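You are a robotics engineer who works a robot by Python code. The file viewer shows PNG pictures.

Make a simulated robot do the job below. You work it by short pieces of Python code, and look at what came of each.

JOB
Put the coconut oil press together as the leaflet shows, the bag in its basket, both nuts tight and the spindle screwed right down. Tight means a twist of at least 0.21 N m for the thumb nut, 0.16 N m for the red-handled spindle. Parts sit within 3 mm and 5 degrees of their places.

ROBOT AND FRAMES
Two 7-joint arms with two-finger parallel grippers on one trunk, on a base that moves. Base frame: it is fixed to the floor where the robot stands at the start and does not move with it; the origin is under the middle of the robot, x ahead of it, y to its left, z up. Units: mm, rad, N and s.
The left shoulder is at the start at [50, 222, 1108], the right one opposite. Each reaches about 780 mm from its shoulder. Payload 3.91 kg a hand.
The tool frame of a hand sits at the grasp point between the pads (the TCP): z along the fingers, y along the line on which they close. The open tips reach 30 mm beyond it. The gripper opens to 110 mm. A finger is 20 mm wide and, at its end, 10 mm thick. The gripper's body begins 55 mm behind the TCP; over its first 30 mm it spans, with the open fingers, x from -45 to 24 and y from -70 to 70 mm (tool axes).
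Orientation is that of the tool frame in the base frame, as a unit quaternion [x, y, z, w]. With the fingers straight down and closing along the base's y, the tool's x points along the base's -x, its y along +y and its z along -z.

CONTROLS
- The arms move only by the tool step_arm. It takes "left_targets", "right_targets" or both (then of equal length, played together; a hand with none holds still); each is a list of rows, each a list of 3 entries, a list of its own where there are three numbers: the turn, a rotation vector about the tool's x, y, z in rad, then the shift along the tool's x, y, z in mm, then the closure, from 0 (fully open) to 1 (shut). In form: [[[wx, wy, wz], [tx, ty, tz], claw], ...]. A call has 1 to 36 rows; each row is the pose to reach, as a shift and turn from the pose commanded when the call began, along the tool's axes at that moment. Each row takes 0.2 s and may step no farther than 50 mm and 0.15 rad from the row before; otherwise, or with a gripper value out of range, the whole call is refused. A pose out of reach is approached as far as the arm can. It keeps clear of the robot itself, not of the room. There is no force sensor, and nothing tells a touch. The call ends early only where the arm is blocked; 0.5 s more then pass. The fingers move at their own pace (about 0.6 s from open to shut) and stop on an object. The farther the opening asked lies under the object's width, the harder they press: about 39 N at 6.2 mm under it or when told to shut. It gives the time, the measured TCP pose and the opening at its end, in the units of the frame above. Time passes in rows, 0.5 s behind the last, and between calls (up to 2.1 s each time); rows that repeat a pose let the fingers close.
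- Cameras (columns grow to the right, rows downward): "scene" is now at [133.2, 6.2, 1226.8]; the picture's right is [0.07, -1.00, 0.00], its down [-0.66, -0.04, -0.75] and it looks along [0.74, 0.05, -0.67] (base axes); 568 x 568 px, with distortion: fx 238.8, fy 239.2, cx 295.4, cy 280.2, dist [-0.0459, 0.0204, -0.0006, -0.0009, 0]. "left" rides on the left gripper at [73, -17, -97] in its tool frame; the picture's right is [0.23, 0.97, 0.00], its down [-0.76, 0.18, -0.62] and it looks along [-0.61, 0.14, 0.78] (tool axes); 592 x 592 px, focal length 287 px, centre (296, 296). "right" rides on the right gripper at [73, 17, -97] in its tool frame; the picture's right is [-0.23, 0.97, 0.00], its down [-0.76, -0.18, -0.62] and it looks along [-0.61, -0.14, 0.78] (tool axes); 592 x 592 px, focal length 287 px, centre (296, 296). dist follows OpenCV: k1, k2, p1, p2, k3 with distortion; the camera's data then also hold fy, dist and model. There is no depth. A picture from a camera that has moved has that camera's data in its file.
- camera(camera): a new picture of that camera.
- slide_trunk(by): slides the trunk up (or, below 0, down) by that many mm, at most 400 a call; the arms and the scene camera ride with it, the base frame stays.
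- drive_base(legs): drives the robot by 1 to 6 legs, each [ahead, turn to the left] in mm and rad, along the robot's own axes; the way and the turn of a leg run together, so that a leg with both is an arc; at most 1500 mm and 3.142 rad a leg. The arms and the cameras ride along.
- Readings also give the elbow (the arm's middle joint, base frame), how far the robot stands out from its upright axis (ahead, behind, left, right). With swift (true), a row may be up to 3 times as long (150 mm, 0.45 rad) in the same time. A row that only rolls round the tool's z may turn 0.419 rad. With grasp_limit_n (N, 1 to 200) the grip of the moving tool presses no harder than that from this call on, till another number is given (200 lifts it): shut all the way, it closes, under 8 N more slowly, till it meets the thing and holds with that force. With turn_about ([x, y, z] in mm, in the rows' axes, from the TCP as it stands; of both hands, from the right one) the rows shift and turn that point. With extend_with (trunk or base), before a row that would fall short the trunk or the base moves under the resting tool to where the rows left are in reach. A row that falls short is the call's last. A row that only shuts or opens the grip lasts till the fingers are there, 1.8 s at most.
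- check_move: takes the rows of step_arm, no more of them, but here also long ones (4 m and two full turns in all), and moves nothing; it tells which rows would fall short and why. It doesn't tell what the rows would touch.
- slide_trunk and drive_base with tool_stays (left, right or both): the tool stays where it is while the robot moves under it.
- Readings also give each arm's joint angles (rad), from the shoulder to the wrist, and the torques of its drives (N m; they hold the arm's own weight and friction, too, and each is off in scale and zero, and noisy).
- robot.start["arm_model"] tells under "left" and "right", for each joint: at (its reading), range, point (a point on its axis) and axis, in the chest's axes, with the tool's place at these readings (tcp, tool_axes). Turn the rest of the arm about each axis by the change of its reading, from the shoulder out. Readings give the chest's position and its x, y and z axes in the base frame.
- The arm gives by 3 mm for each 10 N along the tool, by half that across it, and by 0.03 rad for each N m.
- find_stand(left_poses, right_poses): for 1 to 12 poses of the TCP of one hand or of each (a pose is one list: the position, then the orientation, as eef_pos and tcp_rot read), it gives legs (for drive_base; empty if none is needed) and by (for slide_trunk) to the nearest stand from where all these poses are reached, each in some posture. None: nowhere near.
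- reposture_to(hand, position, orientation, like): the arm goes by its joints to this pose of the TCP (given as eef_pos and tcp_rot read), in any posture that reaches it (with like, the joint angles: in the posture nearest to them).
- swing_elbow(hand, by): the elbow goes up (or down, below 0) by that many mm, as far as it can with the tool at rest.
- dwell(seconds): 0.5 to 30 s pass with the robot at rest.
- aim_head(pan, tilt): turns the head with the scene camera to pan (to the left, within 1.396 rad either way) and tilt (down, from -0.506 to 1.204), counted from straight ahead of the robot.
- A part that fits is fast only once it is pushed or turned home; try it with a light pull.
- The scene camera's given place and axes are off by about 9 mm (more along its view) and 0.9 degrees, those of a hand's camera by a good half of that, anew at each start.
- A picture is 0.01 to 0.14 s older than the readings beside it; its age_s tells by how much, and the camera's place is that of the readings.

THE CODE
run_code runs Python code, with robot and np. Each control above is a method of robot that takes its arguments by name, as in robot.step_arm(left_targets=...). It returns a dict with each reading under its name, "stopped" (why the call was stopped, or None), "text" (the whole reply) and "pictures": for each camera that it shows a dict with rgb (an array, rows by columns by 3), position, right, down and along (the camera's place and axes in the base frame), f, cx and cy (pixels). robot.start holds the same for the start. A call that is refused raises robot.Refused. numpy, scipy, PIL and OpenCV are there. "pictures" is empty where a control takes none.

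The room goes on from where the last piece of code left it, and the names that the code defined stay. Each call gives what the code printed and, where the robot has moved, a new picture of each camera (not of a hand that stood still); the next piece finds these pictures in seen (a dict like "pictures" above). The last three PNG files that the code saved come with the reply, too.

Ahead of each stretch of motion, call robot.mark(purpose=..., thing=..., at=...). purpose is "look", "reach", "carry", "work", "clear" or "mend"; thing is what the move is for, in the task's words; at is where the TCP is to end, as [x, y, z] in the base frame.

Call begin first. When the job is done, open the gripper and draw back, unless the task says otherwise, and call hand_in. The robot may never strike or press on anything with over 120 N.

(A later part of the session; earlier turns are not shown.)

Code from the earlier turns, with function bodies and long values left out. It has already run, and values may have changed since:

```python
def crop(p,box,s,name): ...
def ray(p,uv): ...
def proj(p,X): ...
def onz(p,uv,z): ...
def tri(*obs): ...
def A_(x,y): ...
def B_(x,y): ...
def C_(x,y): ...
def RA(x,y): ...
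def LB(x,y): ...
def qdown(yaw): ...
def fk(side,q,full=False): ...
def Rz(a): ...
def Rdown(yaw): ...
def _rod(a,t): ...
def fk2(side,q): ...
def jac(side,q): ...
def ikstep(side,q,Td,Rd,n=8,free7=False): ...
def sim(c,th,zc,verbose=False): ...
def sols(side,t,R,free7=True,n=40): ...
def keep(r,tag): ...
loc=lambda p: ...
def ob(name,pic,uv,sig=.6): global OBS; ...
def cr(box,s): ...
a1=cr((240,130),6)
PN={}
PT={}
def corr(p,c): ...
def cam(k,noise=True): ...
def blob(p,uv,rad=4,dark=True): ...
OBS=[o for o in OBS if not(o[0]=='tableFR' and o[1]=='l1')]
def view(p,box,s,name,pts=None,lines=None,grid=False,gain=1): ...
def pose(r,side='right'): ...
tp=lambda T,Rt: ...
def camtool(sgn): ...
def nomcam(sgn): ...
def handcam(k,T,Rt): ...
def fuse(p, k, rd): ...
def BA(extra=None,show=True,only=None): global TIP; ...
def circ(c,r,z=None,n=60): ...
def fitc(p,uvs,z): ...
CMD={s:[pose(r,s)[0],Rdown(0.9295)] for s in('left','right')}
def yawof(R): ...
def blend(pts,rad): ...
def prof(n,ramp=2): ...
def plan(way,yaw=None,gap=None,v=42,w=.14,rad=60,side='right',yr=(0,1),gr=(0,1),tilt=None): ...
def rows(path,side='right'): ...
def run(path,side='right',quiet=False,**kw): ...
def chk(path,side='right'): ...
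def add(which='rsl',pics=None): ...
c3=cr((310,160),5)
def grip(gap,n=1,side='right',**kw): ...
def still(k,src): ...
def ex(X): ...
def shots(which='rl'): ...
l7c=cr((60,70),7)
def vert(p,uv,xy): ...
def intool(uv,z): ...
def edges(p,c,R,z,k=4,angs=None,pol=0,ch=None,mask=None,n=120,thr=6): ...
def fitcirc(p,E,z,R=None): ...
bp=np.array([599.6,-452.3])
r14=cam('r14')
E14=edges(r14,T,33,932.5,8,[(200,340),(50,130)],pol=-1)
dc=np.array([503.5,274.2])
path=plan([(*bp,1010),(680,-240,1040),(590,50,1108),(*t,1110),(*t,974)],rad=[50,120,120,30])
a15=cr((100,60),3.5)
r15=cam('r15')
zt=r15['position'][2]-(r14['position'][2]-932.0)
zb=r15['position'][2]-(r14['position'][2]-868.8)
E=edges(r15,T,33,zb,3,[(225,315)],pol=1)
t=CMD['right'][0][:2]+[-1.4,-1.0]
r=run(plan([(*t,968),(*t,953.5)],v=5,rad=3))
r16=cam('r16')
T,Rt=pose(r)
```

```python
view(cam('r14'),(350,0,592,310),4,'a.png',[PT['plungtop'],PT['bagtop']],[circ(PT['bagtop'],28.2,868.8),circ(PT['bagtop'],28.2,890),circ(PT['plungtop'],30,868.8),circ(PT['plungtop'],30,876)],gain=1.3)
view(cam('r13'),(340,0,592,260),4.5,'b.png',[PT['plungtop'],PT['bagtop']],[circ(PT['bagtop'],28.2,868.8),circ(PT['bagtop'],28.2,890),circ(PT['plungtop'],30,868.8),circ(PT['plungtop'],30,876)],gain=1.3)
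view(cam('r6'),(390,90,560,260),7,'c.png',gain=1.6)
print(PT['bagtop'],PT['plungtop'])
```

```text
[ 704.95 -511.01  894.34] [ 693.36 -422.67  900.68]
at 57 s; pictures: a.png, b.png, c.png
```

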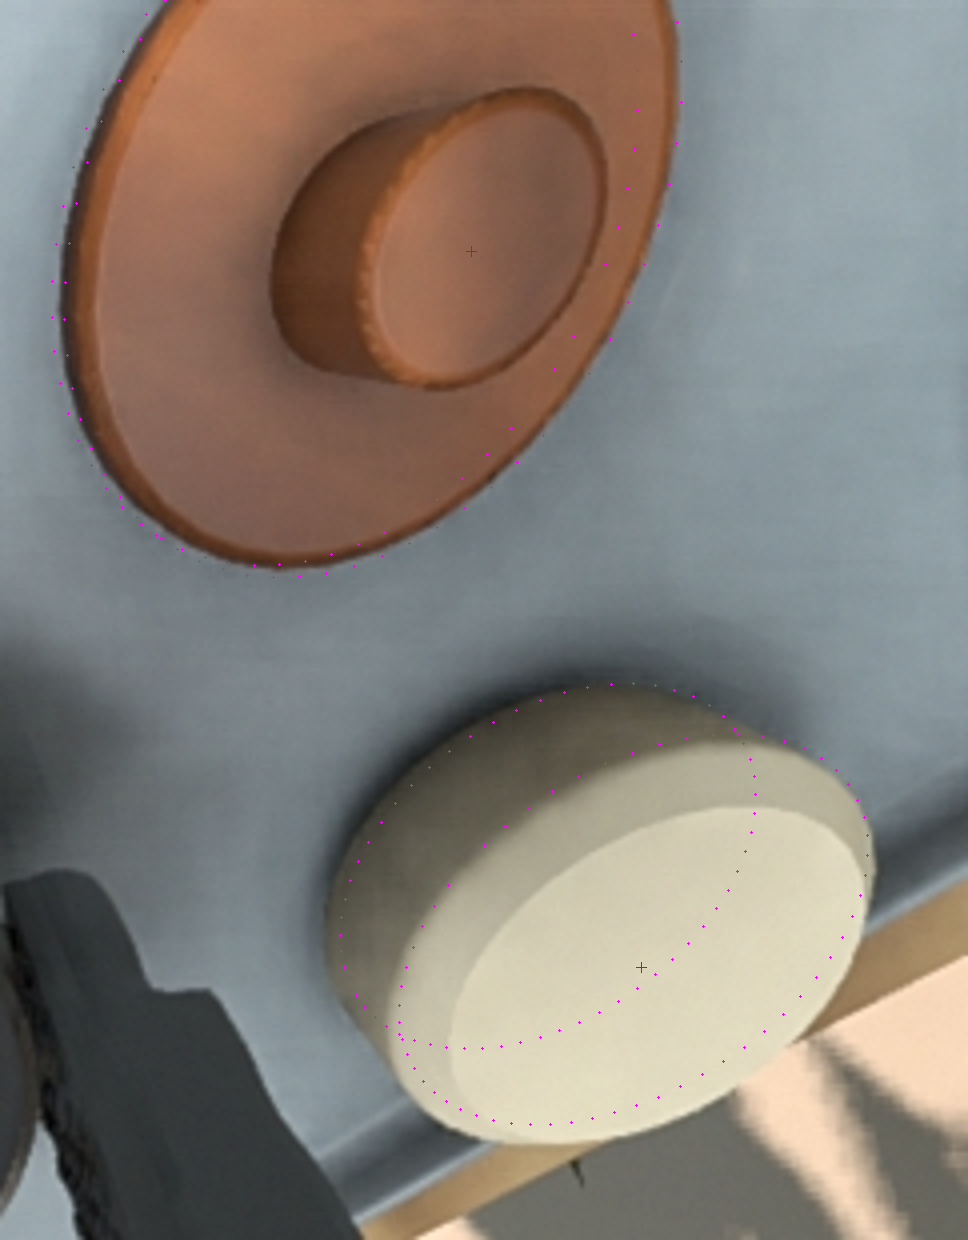

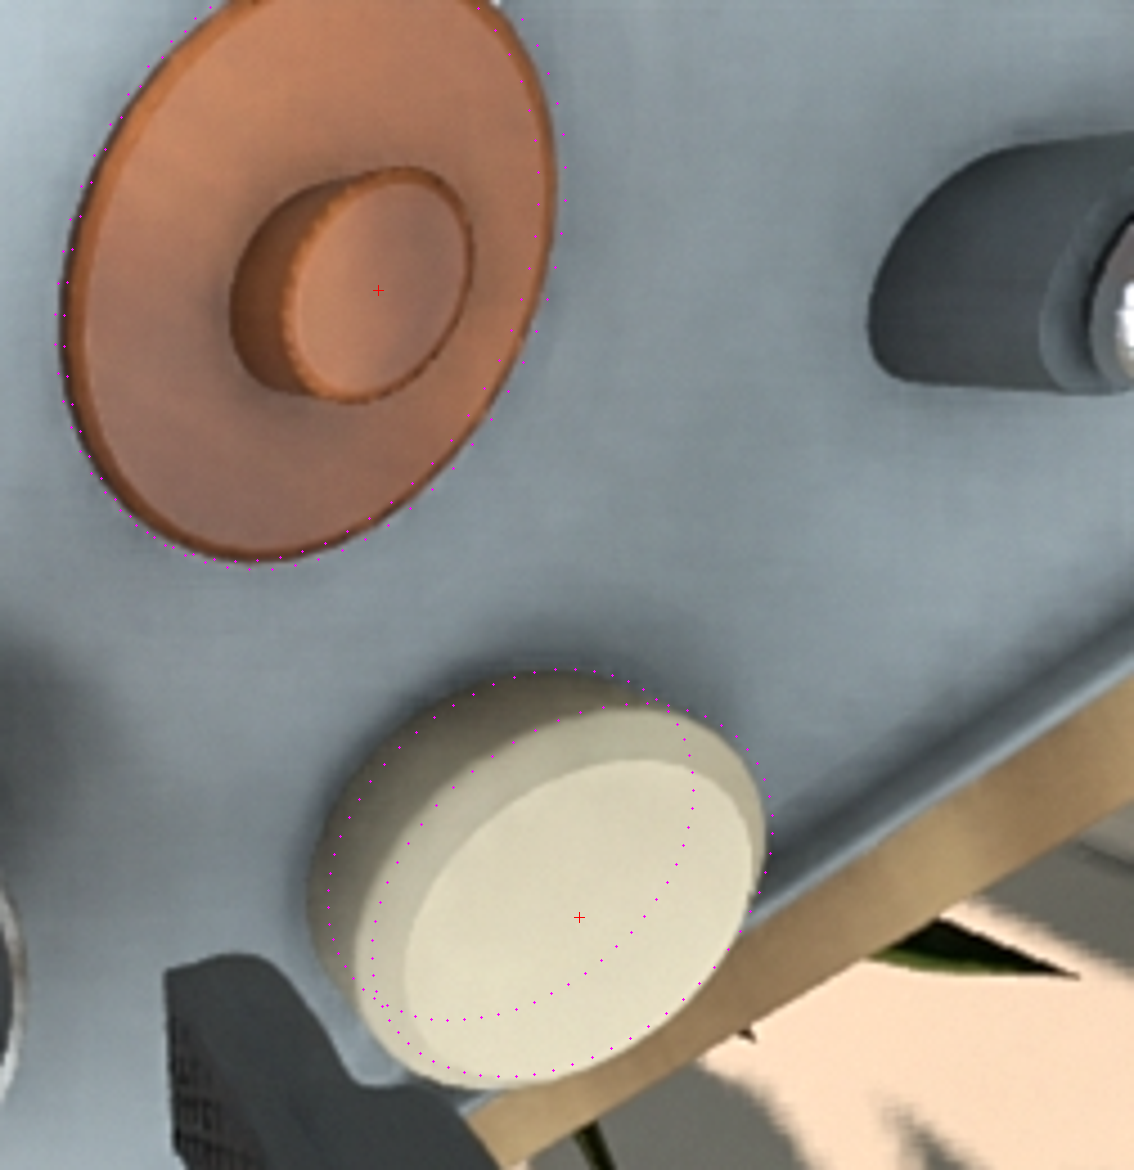

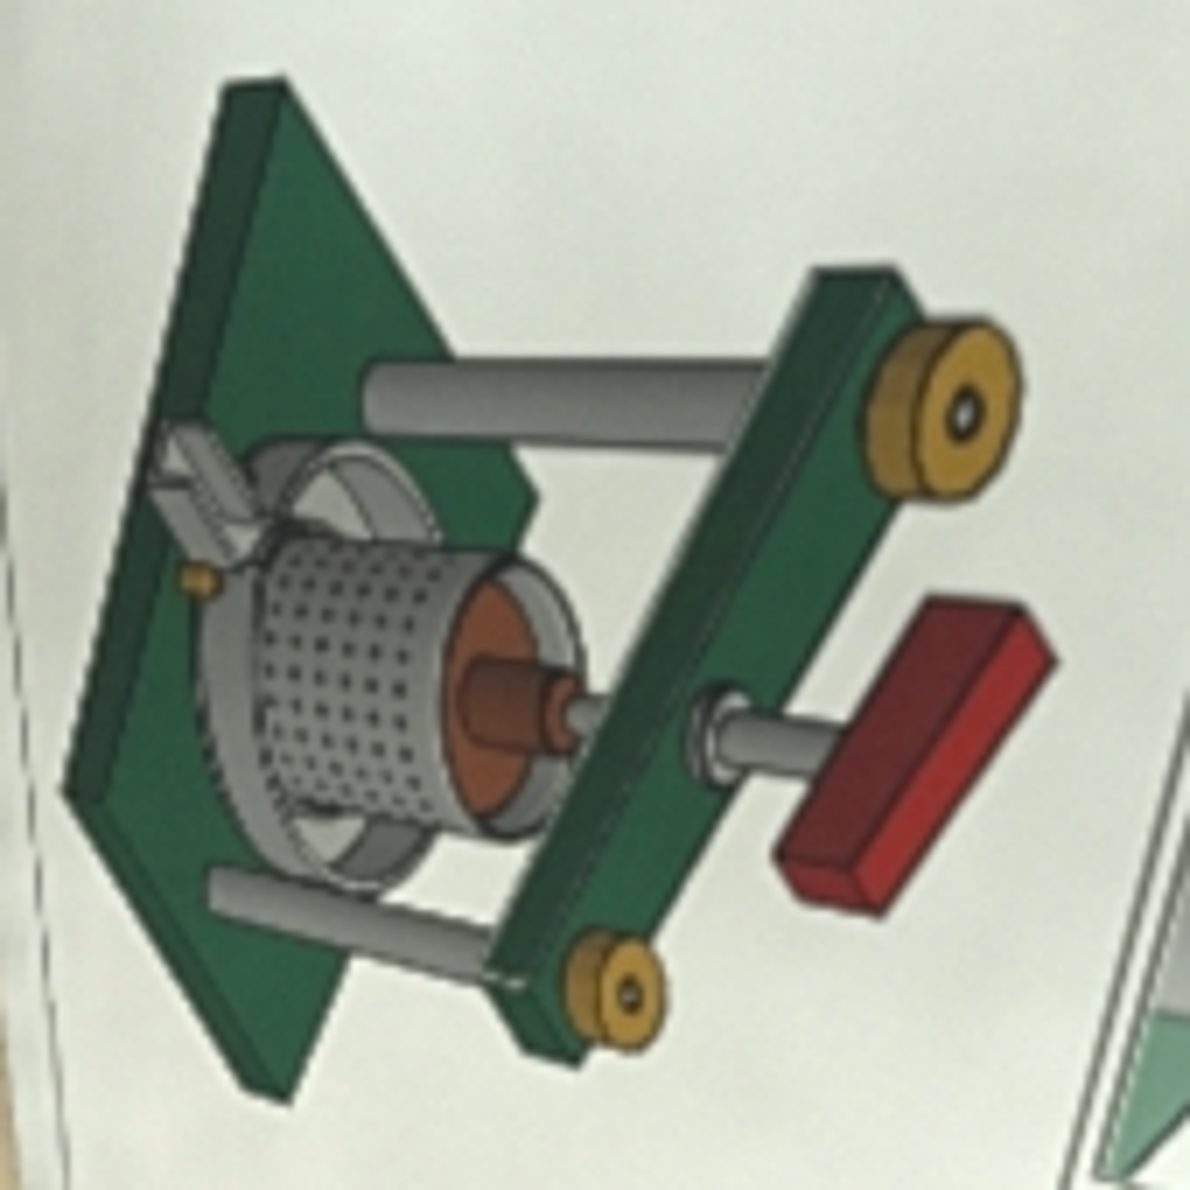

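```python
for z in(893,896,899):
    o=[]
    for k,uvs in [('r14',[cr((350,0),4)(*u) for u in[(452,1050),(500,935),(600,850),(750,805),(840,835),(863,900),(800,1040),(700,1105),(560,1142),(475,1110)]]),('r13',[cr((340,0),4.5)(*u) for u in[(403,970),(440,875),(530,795),(650,758),(730,795),(752,865),(700,990),(600,1063),(490,1080),(420,1035)]])]:
        o.append(fitc(cam(k),uvs,z)[:2])
    o.append(onz(cam('l1'),a1(249,937),z));print(z,o)
robot.mark(purpose='clear',thing='basket',at=[*t,1020])
r=grip(76)
bg=np.array([703.5,-511.])
robot.mark(purpose='reach',thing='bag',at=[*bg,915])
path=plan([(*t,1068),(600,40,1050),(680,-260,1030),(*bg,1010),(*bg,955)],gap=76,rad=[35,120,120,40]);chk(path)
```

```text
893 [(array([ 706.38, -516.52]), np.float64(24.9)), (array([ 704.3 , -514.01]), np.float64(24.59)), array([ 705.83, -510.88,  893.  ])]
896 [(array([ 704.92, -513.83]), np.float64(24.35)), (array([ 703.23, -512.09]), np.float64(24.19)), array([ 704.01, -509.6 ,  896.  ])]
899 [(array([ 703.45, -511.15]), np.float64(23.8)), (array([ 702.16, -510.17]), np.float64(23.8)), array([ 702.19, -508.32,  899.  ])]
t 57.5 tcp [501.8 274.1 952.1] err [-1.1  0.3 -1.4] roterr(mrad) [ 2.8  -0.39  1.56] gap 76.5 
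  q [ 1.53  0.38 -1.6   1.24 -1.59  1.52  0.5 ] tau [14.1  -0.7   5.01  0.48  0.08 -0.11  0.18] chest [94.2, -92.1, 1169.1]
25 every row is in reach
at 58 s; pictures: scene, right
```

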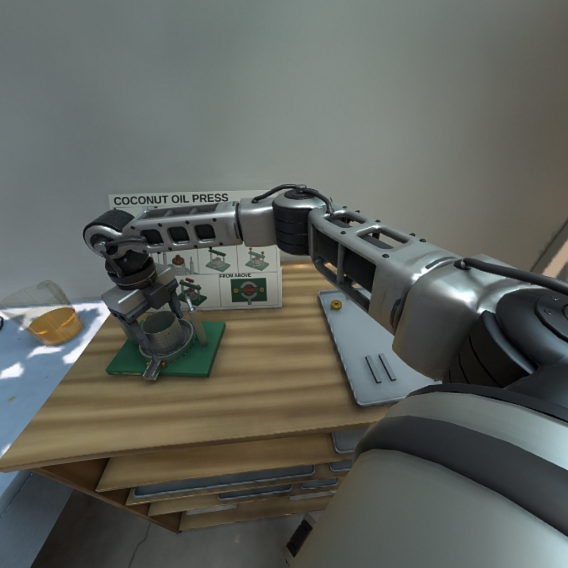

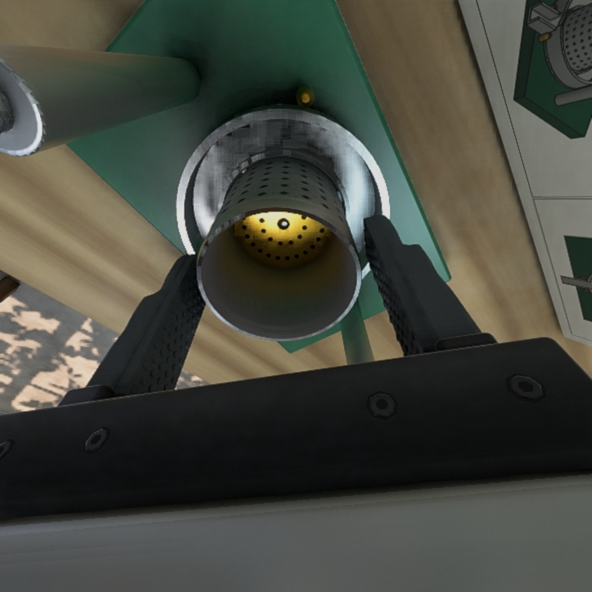

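```python
bg=np.array([702.2,-509.8])
r=run(plan([(*t,1068),(600,40,1050),(680,-260,1030),(*bg,1010),(*bg,955)],gap=76,rad=[35,120,120,40]));shots('rl')
r17=cam('r17')
view(r17,(150,0,560,340),3.3,'a.png',[PT['plungtop']],[circ(bg,23.7,900),circ(bg,28.2,895)],gain=1.1)
E=edges(r17,bg,23.7,900,4,[(200,340)],pol=-1,thr=3)
for z in(899,900,901):print(z,fitcirc(r17,E,z))
l17=still('l17','l2');E=edges(l17,dc,33,950.5,2,None,pol=-1)
for z in(949,950.5,952):print('basket',z,fitcirc(l17,E,z))
view(l17,(60,70,220,230),7,'b.png',None,[circ(PT['cpin'],33,950.5)],gain=1.3)
```

```text
t 63.0 tcp [ 702.8 -510.   952.8] err [ 0.6 -0.2 -2.2] roterr(mrad) [4.4  0.82 3.15] gap 76.5 
  q [ 1.63  2.17 -1.65  1.14 -1.59  1.53 -1.4 ] tau [-3.99 -0.79  5.02  0.47  0.07 -0.14  0.25] chest [95.8, -91.9, 1165.8]
pics 17
899 (array([ 698.89, -508.57]), np.float64(24.08), 0.04, 22)
900 (array([ 699.18, -508.18]), np.float64(23.92), 0.04, 22)
901 (array([ 699.48, -507.79]), np.float64(23.75), 0.03, 22)
basket 949 (array([504.36, 273.84]), np.float64(33.17), 0.19, 117)
basket 950.5 (array([503.49, 273.84]), np.float64(33.04), 0.18, 117)
basket 952 (array([502.62, 273.85]), np.float64(32.91), 0.18, 117)
at 63 s; pictures: scene, right, a.png, b.png
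```

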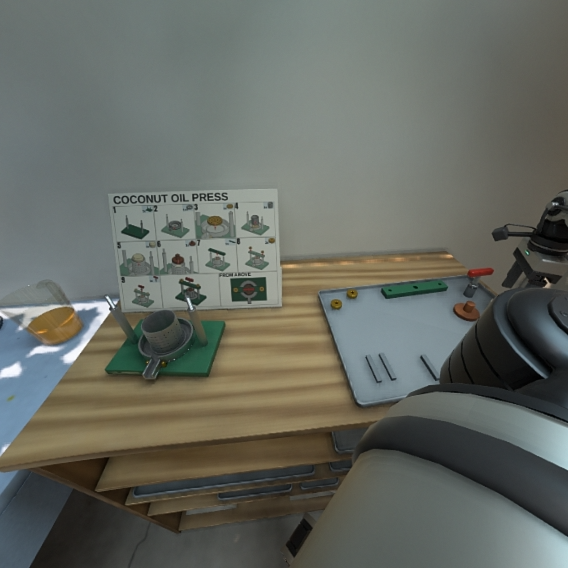

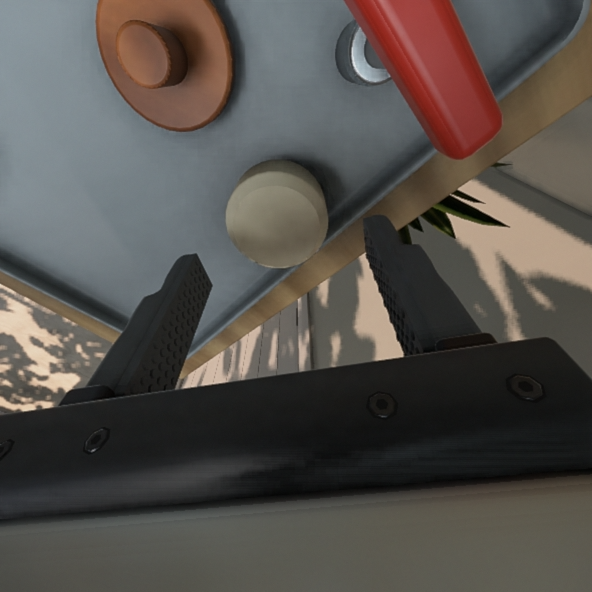

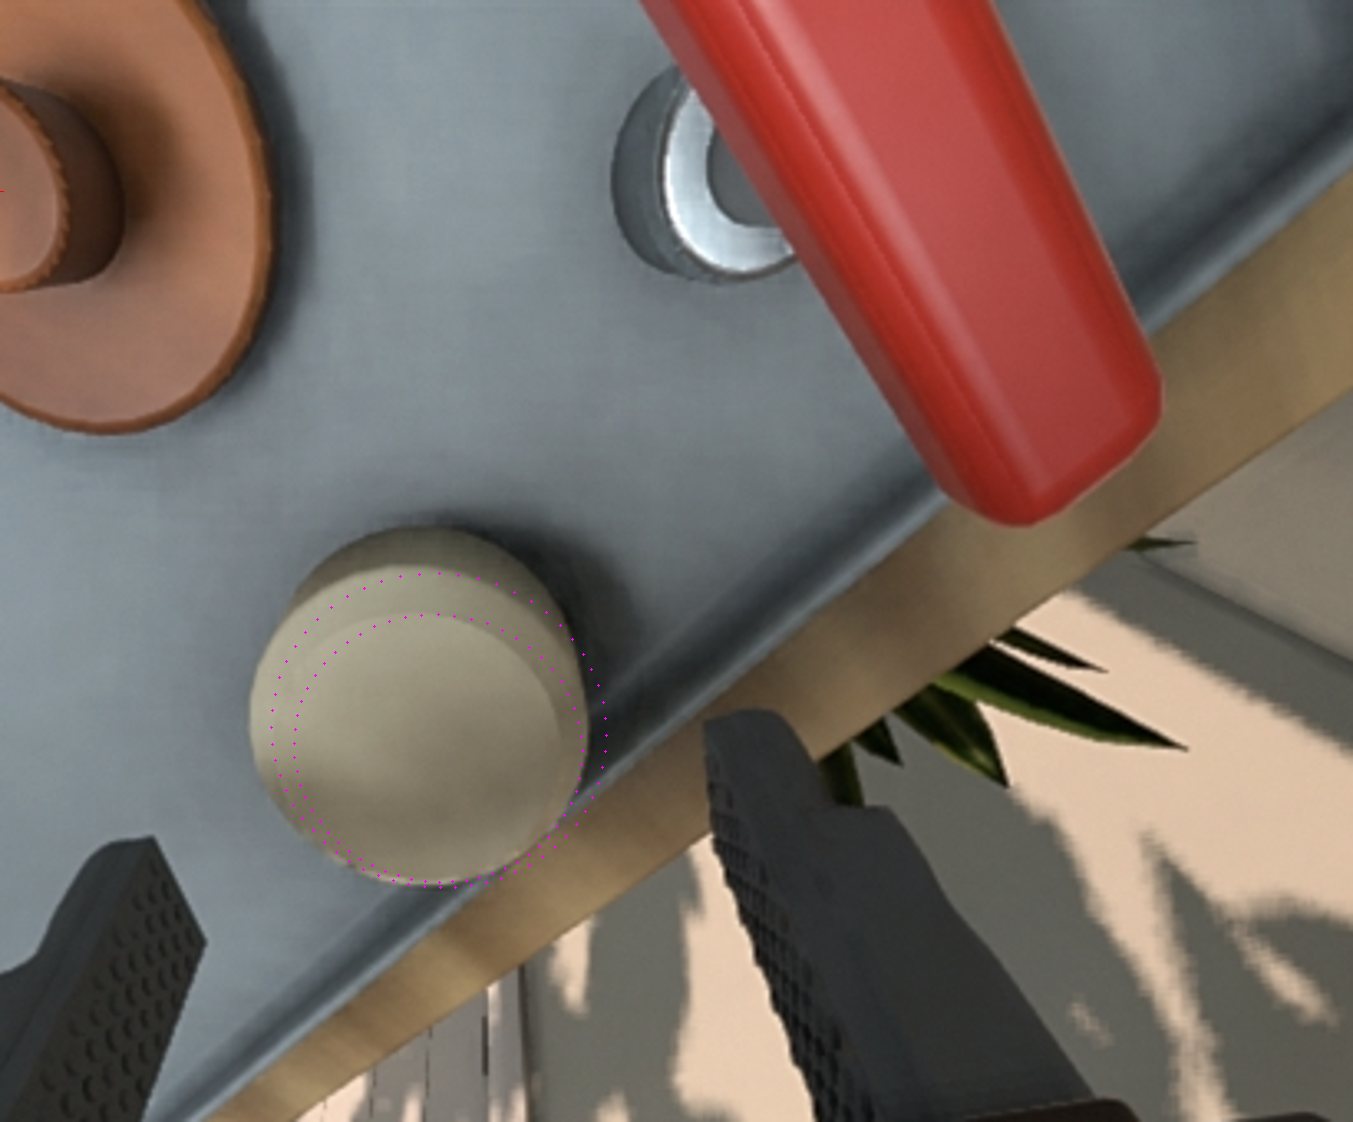

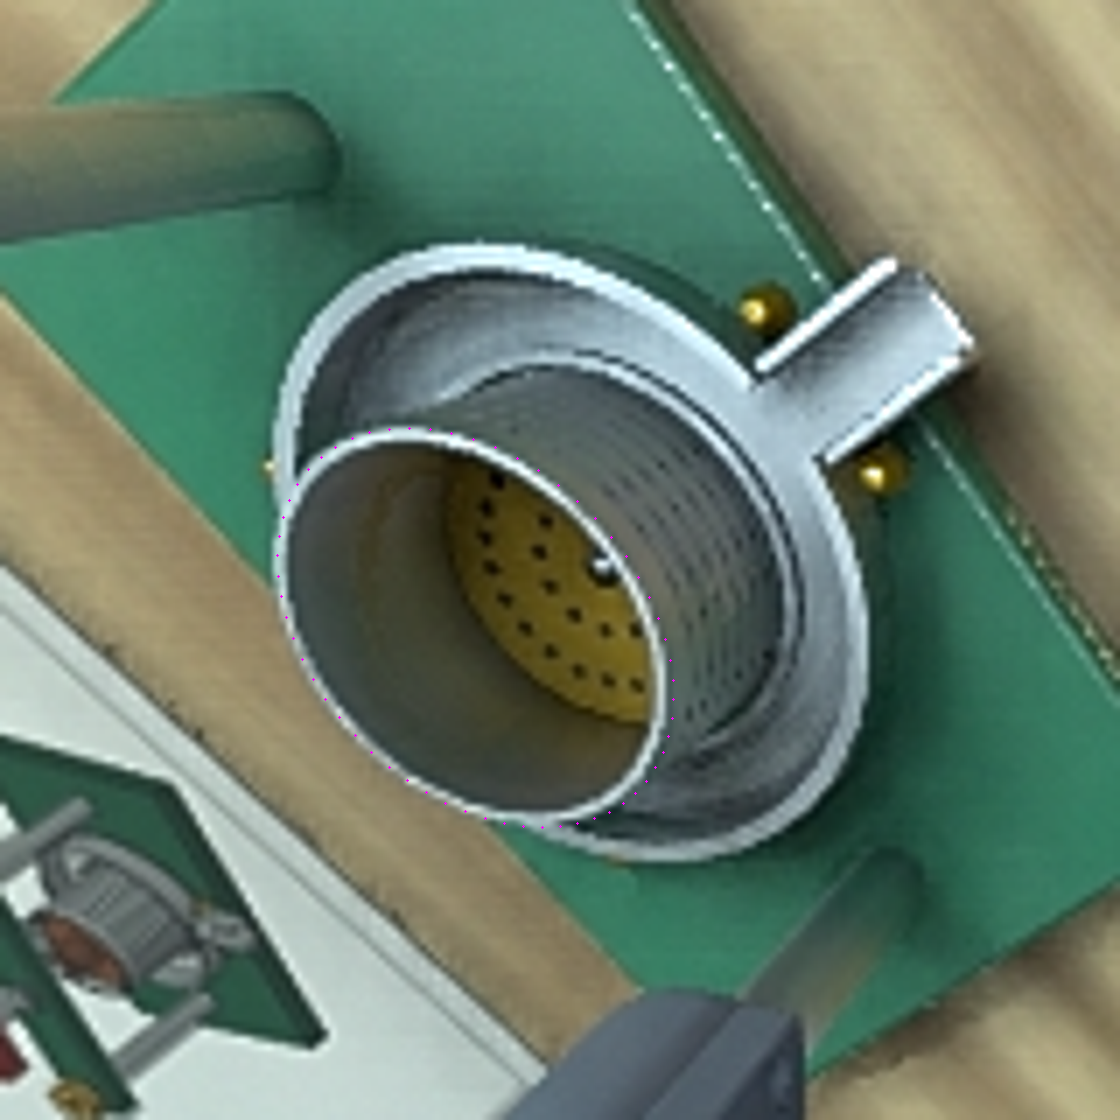

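```python
a17=cr((150,0),3.3)
for z in(950,955,960,965):
    print(z,onz(r17,a17(1095,455),z),onz(cam('l1'),a1(415,1180),z),onz(cam('s3'),c3(912,551),z),np.linalg.norm(onz(r17,a17(1160,400),z)-onz(r17,a17(1020,505),z)))
view(cam('s3'),(450,255,510,310),16,'a.png',gain=1.3)
view(cam('l1'),(295,275,350,340),14,'b.png',gain=1.3)
```

```text
950 [ 781.81 -492.14  950.  ] [ 778.91 -493.84  950.  ] [ 782.14 -496.93  950.  ] 12.337657019887812
955 [ 779.67 -490.    955.  ] [ 774.49 -491.61  955.  ] [ 774.07 -490.57  955.  ] 11.685635938912455
960 [ 777.53 -487.87  960.  ] [ 770.07 -489.38  960.  ] [ 766.   -484.21  960.  ] 11.033614857937224
965 [ 775.4  -485.73  965.  ] [ 765.65 -487.14  965.  ] [ 757.93 -477.85  965.  ] 10.381593776962086
at 63 s; pictures: a.png, b.png
```

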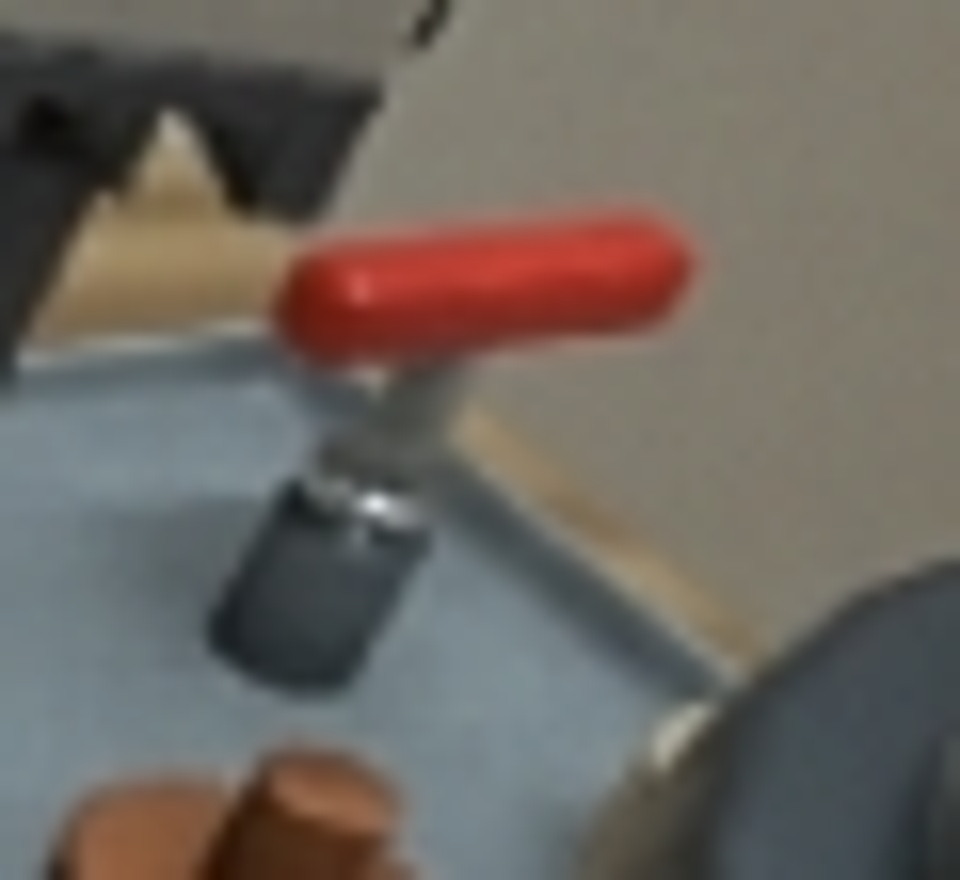

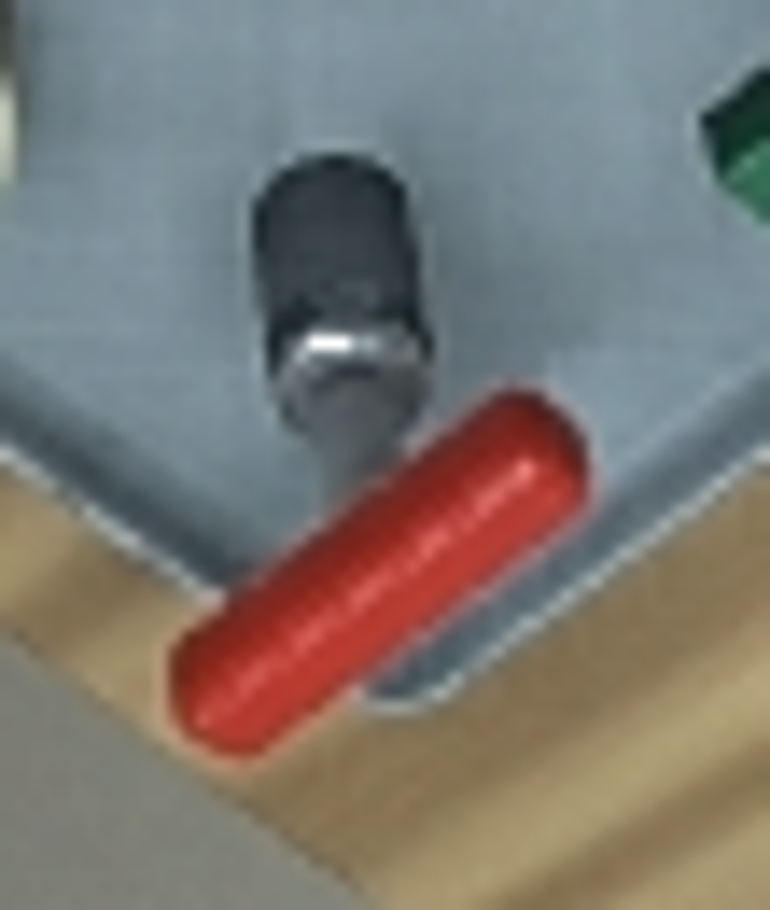

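```python
bg=np.array([699.0,-508.])
r=run(plan([(*bg,940),(*bg,919.5)],gap=70,v=18,rad=8))
r=grip(0,grasp_limit_n=15);shots('r')
r18=cam('r18');T,Rt=pose(r)
view(r18,(170,150,400,370),5,'a.png',None,[circ(T,23.8,900.5),circ(T,28.4,895.5)],gain=1.2)
E18=edges(r18,T,23.8,900.5,5,[(200,340),(60,120)],pol=-1,thr=2)
for z in(899,900.5,902):print(z,fitcirc(r18,E18,z))
```

```text
t 63.7 tcp [ 699.4 -507.2  917.3] err [ 0.4  0.8 -2.2] roterr(mrad) [4.4  0.82 1.56] gap 69.9 
  q [ 1.7   2.18 -1.77  1.14 -1.59  1.46 -1.39] tau [-4.56 -2.67  5.16  0.5   0.15 -0.06  0.21] chest [94.9, -92.3, 1164.0]
t 65.3 tcp [ 699.5 -507.1  917.6] err [ 0.5  0.9 -1.9] roterr(mrad) [ 2.8  -0.39  1.56] gap 55.0 
  q [ 1.7   2.18 -1.77  1.14 -1.59  1.46 -1.39] tau [-4.46 -2.41  4.77  0.63  0.17 -0.08  0.17] chest [94.8, -92.3, 1164.0]
pics 18
899 (array([ 698.43, -509.25]), np.float64(24.01), 0.07, 33)
900.5 (array([ 698.98, -508.43]), np.float64(23.69), 0.07, 33)
902 (array([ 699.52, -507.62]), np.float64(23.36), 0.07, 33)
at 65 s; pictures: scene, right, a.png
```

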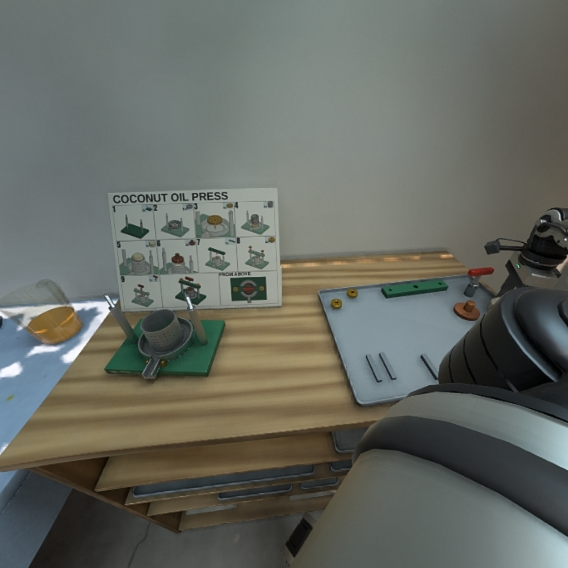

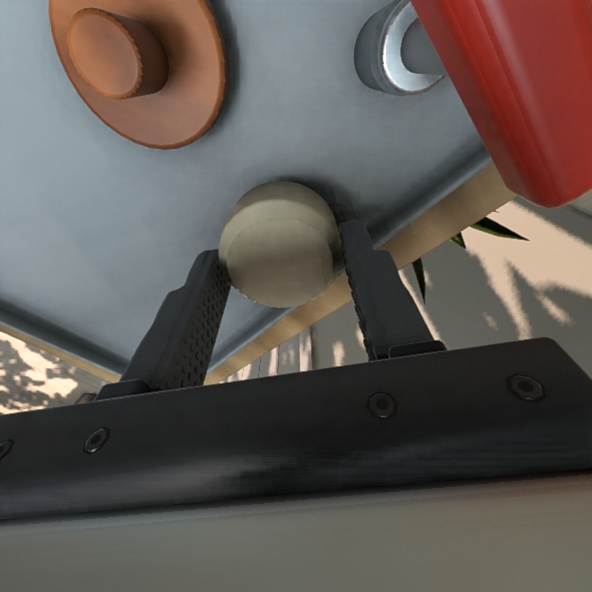

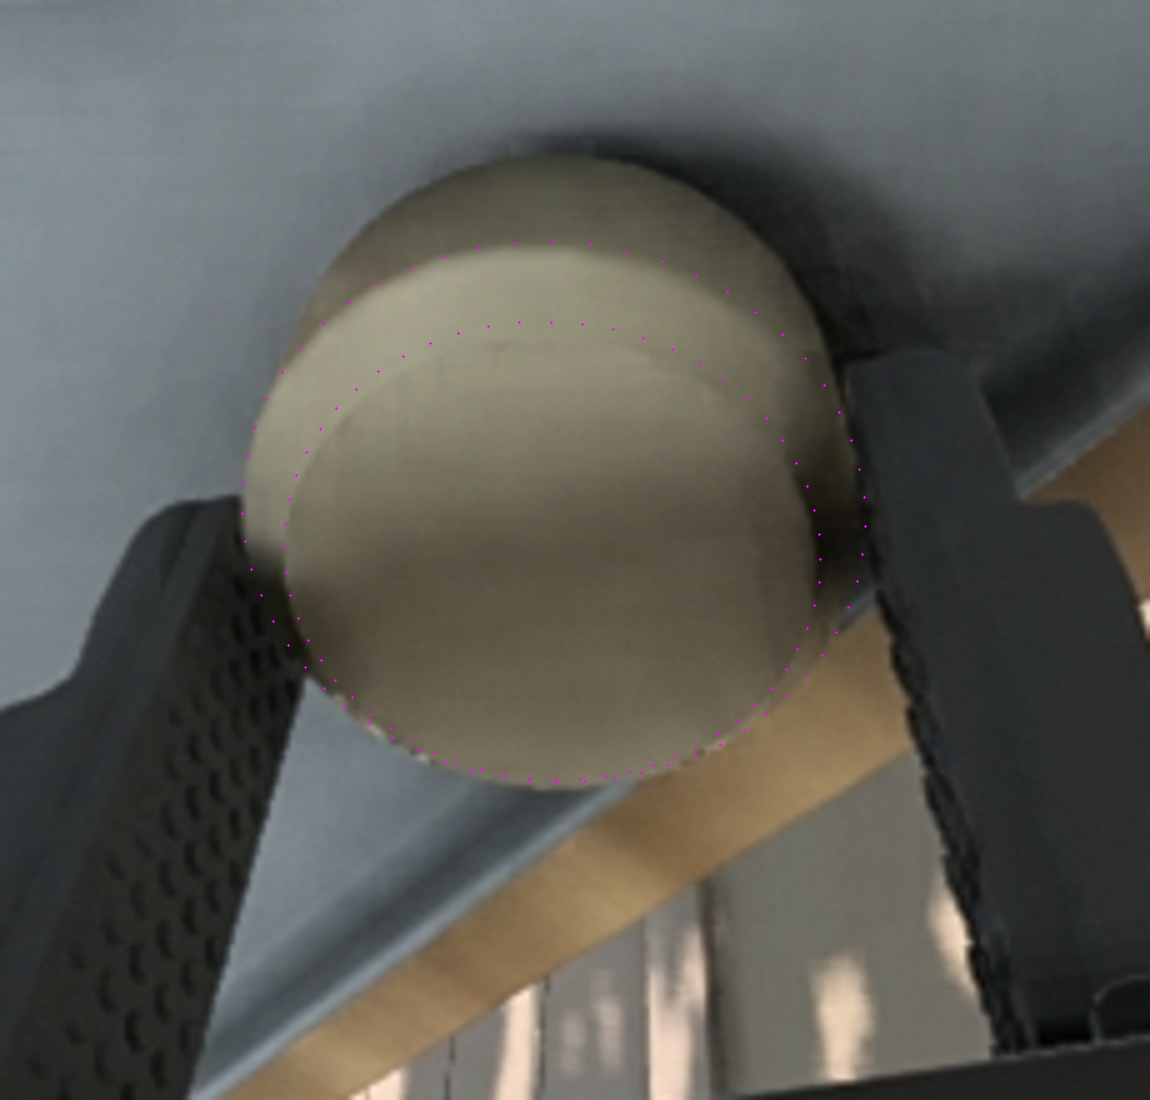

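```python
bc=np.array([503.0,274.0]);t=bc+[.7,1.2]
robot.mark(purpose='carry',thing='bag into the basket',at=[*t,982])
path=plan([(*bg,1030),(680,-240,1050),(590,50,1090),(*t,1092),(*t,1011)],rad=[50,120,120,30]);chk(path)
r=run(path);shots('rl')
r19=cam('r19');T,Rt=pose(r)
zt=r19['position'][2]-(r18['position'][2]-900.5)
print('bag top',zt,fitcirc(r19,edges(r19,T[:2]+[-.5,-1.3],23.7,zt,4,[(200,340),(60,120)],thr=2),zt),fitcirc(r19,E18,zt))
print('basket',fitcirc(r19,edges(r19,bc,33,950.5,4,[(190,350)],pol=-1),950.5))
view(r19,(150,100,420,370),4.5,'a.png',None,[circ(bc,33,950.5),circ(bc,30.8,950.5)],gain=1.2)
view(still('l19','l2'),(40,70,200,230),7,'b.png',None,[circ(bc,28.4,zt-5),circ(bc,28.4,zt-27)],gain=1.3)
```

```text
26 every row is in reach
t 70.9 tcp [ 502.8  273.9 1008.3] err [-0.9 -1.3 -2.7] roterr(mrad) [4.4  0.82 1.56] gap 54.7 
  q [ 1.58  0.37 -1.48  1.23 -1.59  1.66  0.49] tau [14.79  0.26  5.08  0.86  0.09 -0.08  0.16] chest [94.8, -92.8, 1167.9]
pics 19
bag top 991.9303454743534 (array([502.23, 272.98]), np.float64(23.71), 0.06, 56) (array([502.54, 272.65]), np.float64(23.67), 0.07, 33)
basket (array([503.02, 273.87]), np.float64(32.35), 0.07, 25)
at 71 s; pictures: scene, right, a.png, b.png
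```

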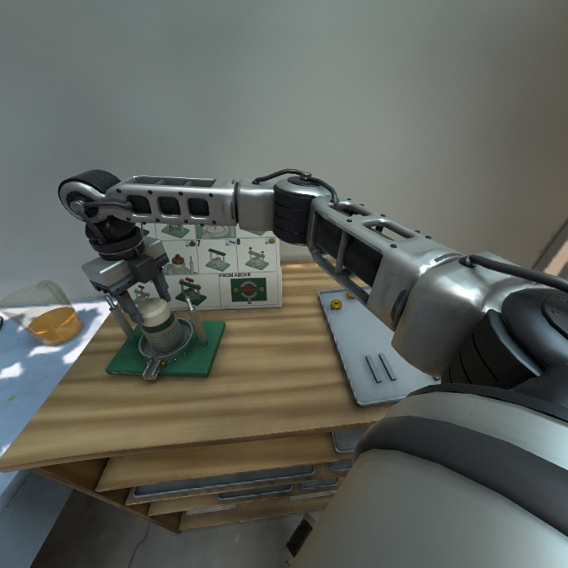

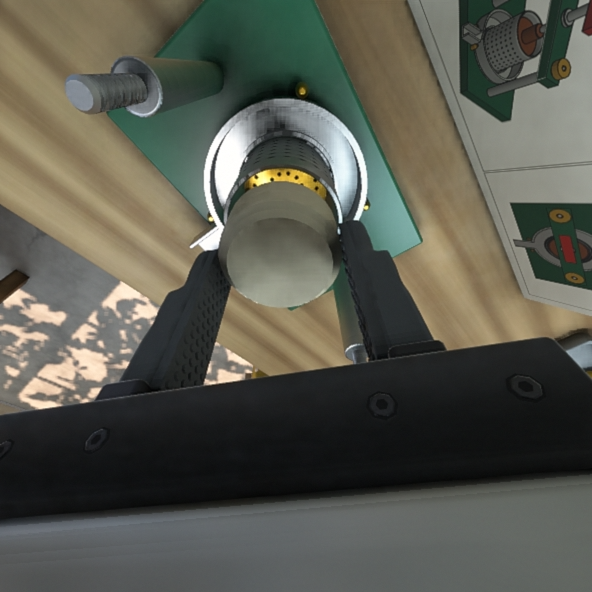

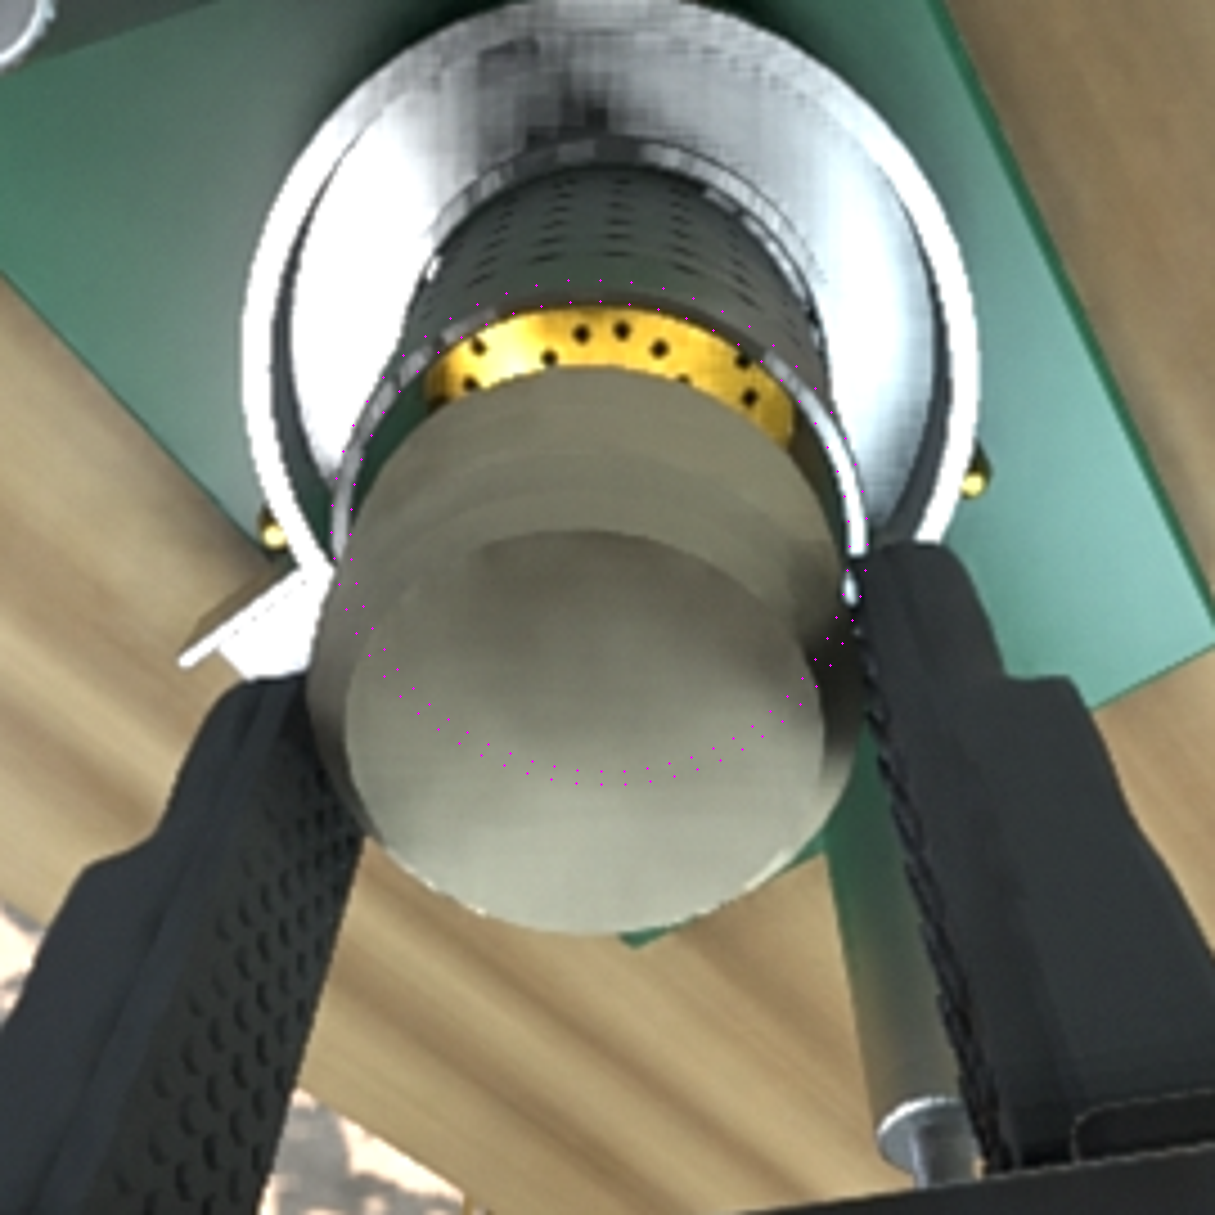

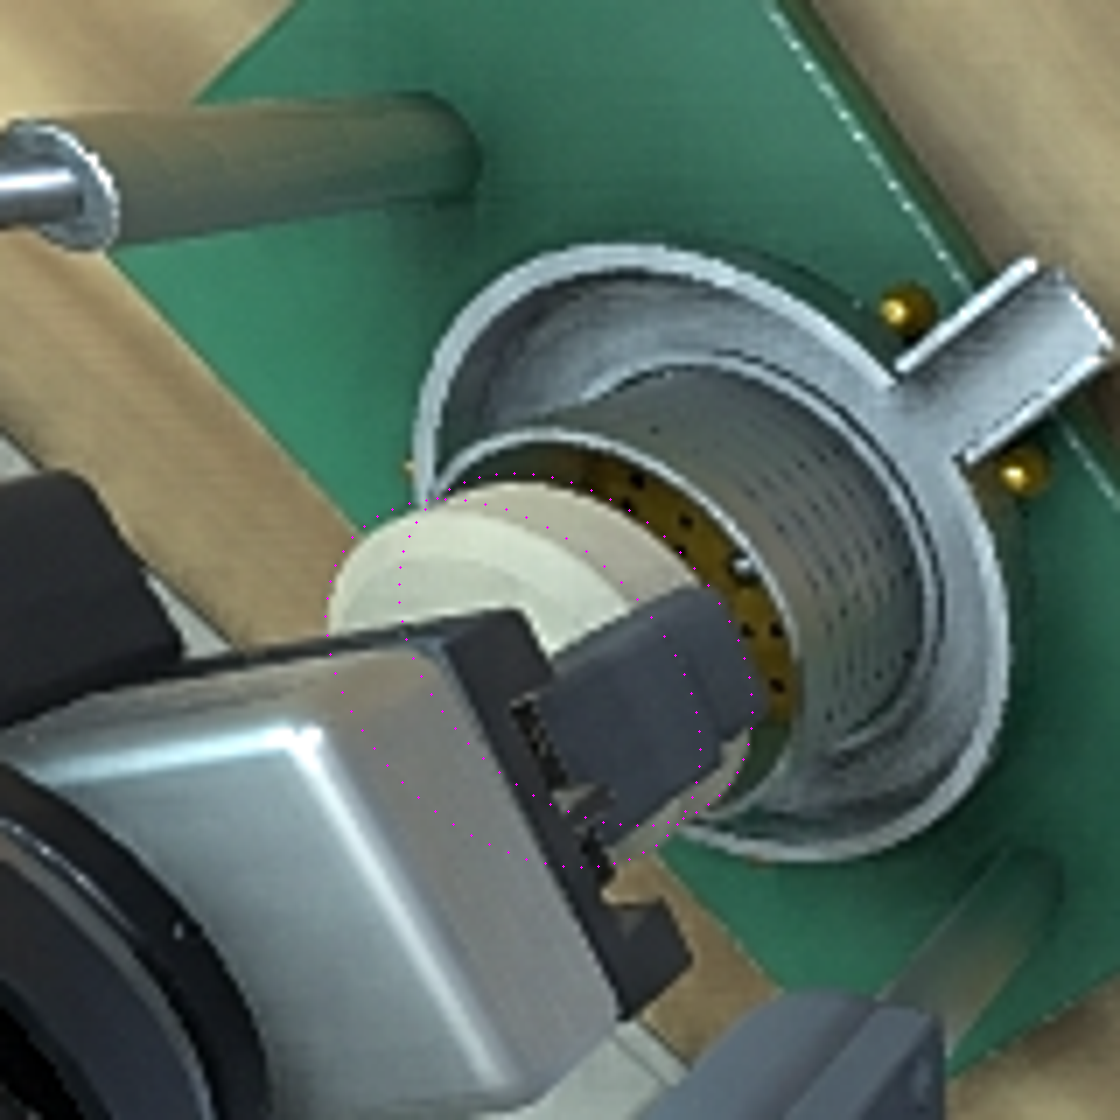

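```python
t=CMD['right'][0][:2]+[.2,-.2]
r=run(plan([(*t,984.5)],v=8));shots('rl')
view(cam('r20'),(150,100,420,370),4.5,'a.png',None,None,gain=1.2)
view(r19,(50,35,190,135),9,'b.png',[PT['studL'],PT['shL']],[circ(PT['shL'],8),circ(PT['studL'],4,1016.5)],gain=1.2)
```

```text
t 72.4 tcp [504.2 273.1 984.4] err [ 0.3 -1.9 -0.1] roterr(mrad) [1.6  1.21 1.56] gap 54.7 
  q [ 1.54  0.38 -1.5   1.24 -1.62  1.62  0.49] tau [14.39  0.18  5.37  1.14  0.04 -0.13  0.14] chest [94.8, -92.8, 1167.9]
pics 20
at 72 s; pictures: scene, right, a.png, b.png
```

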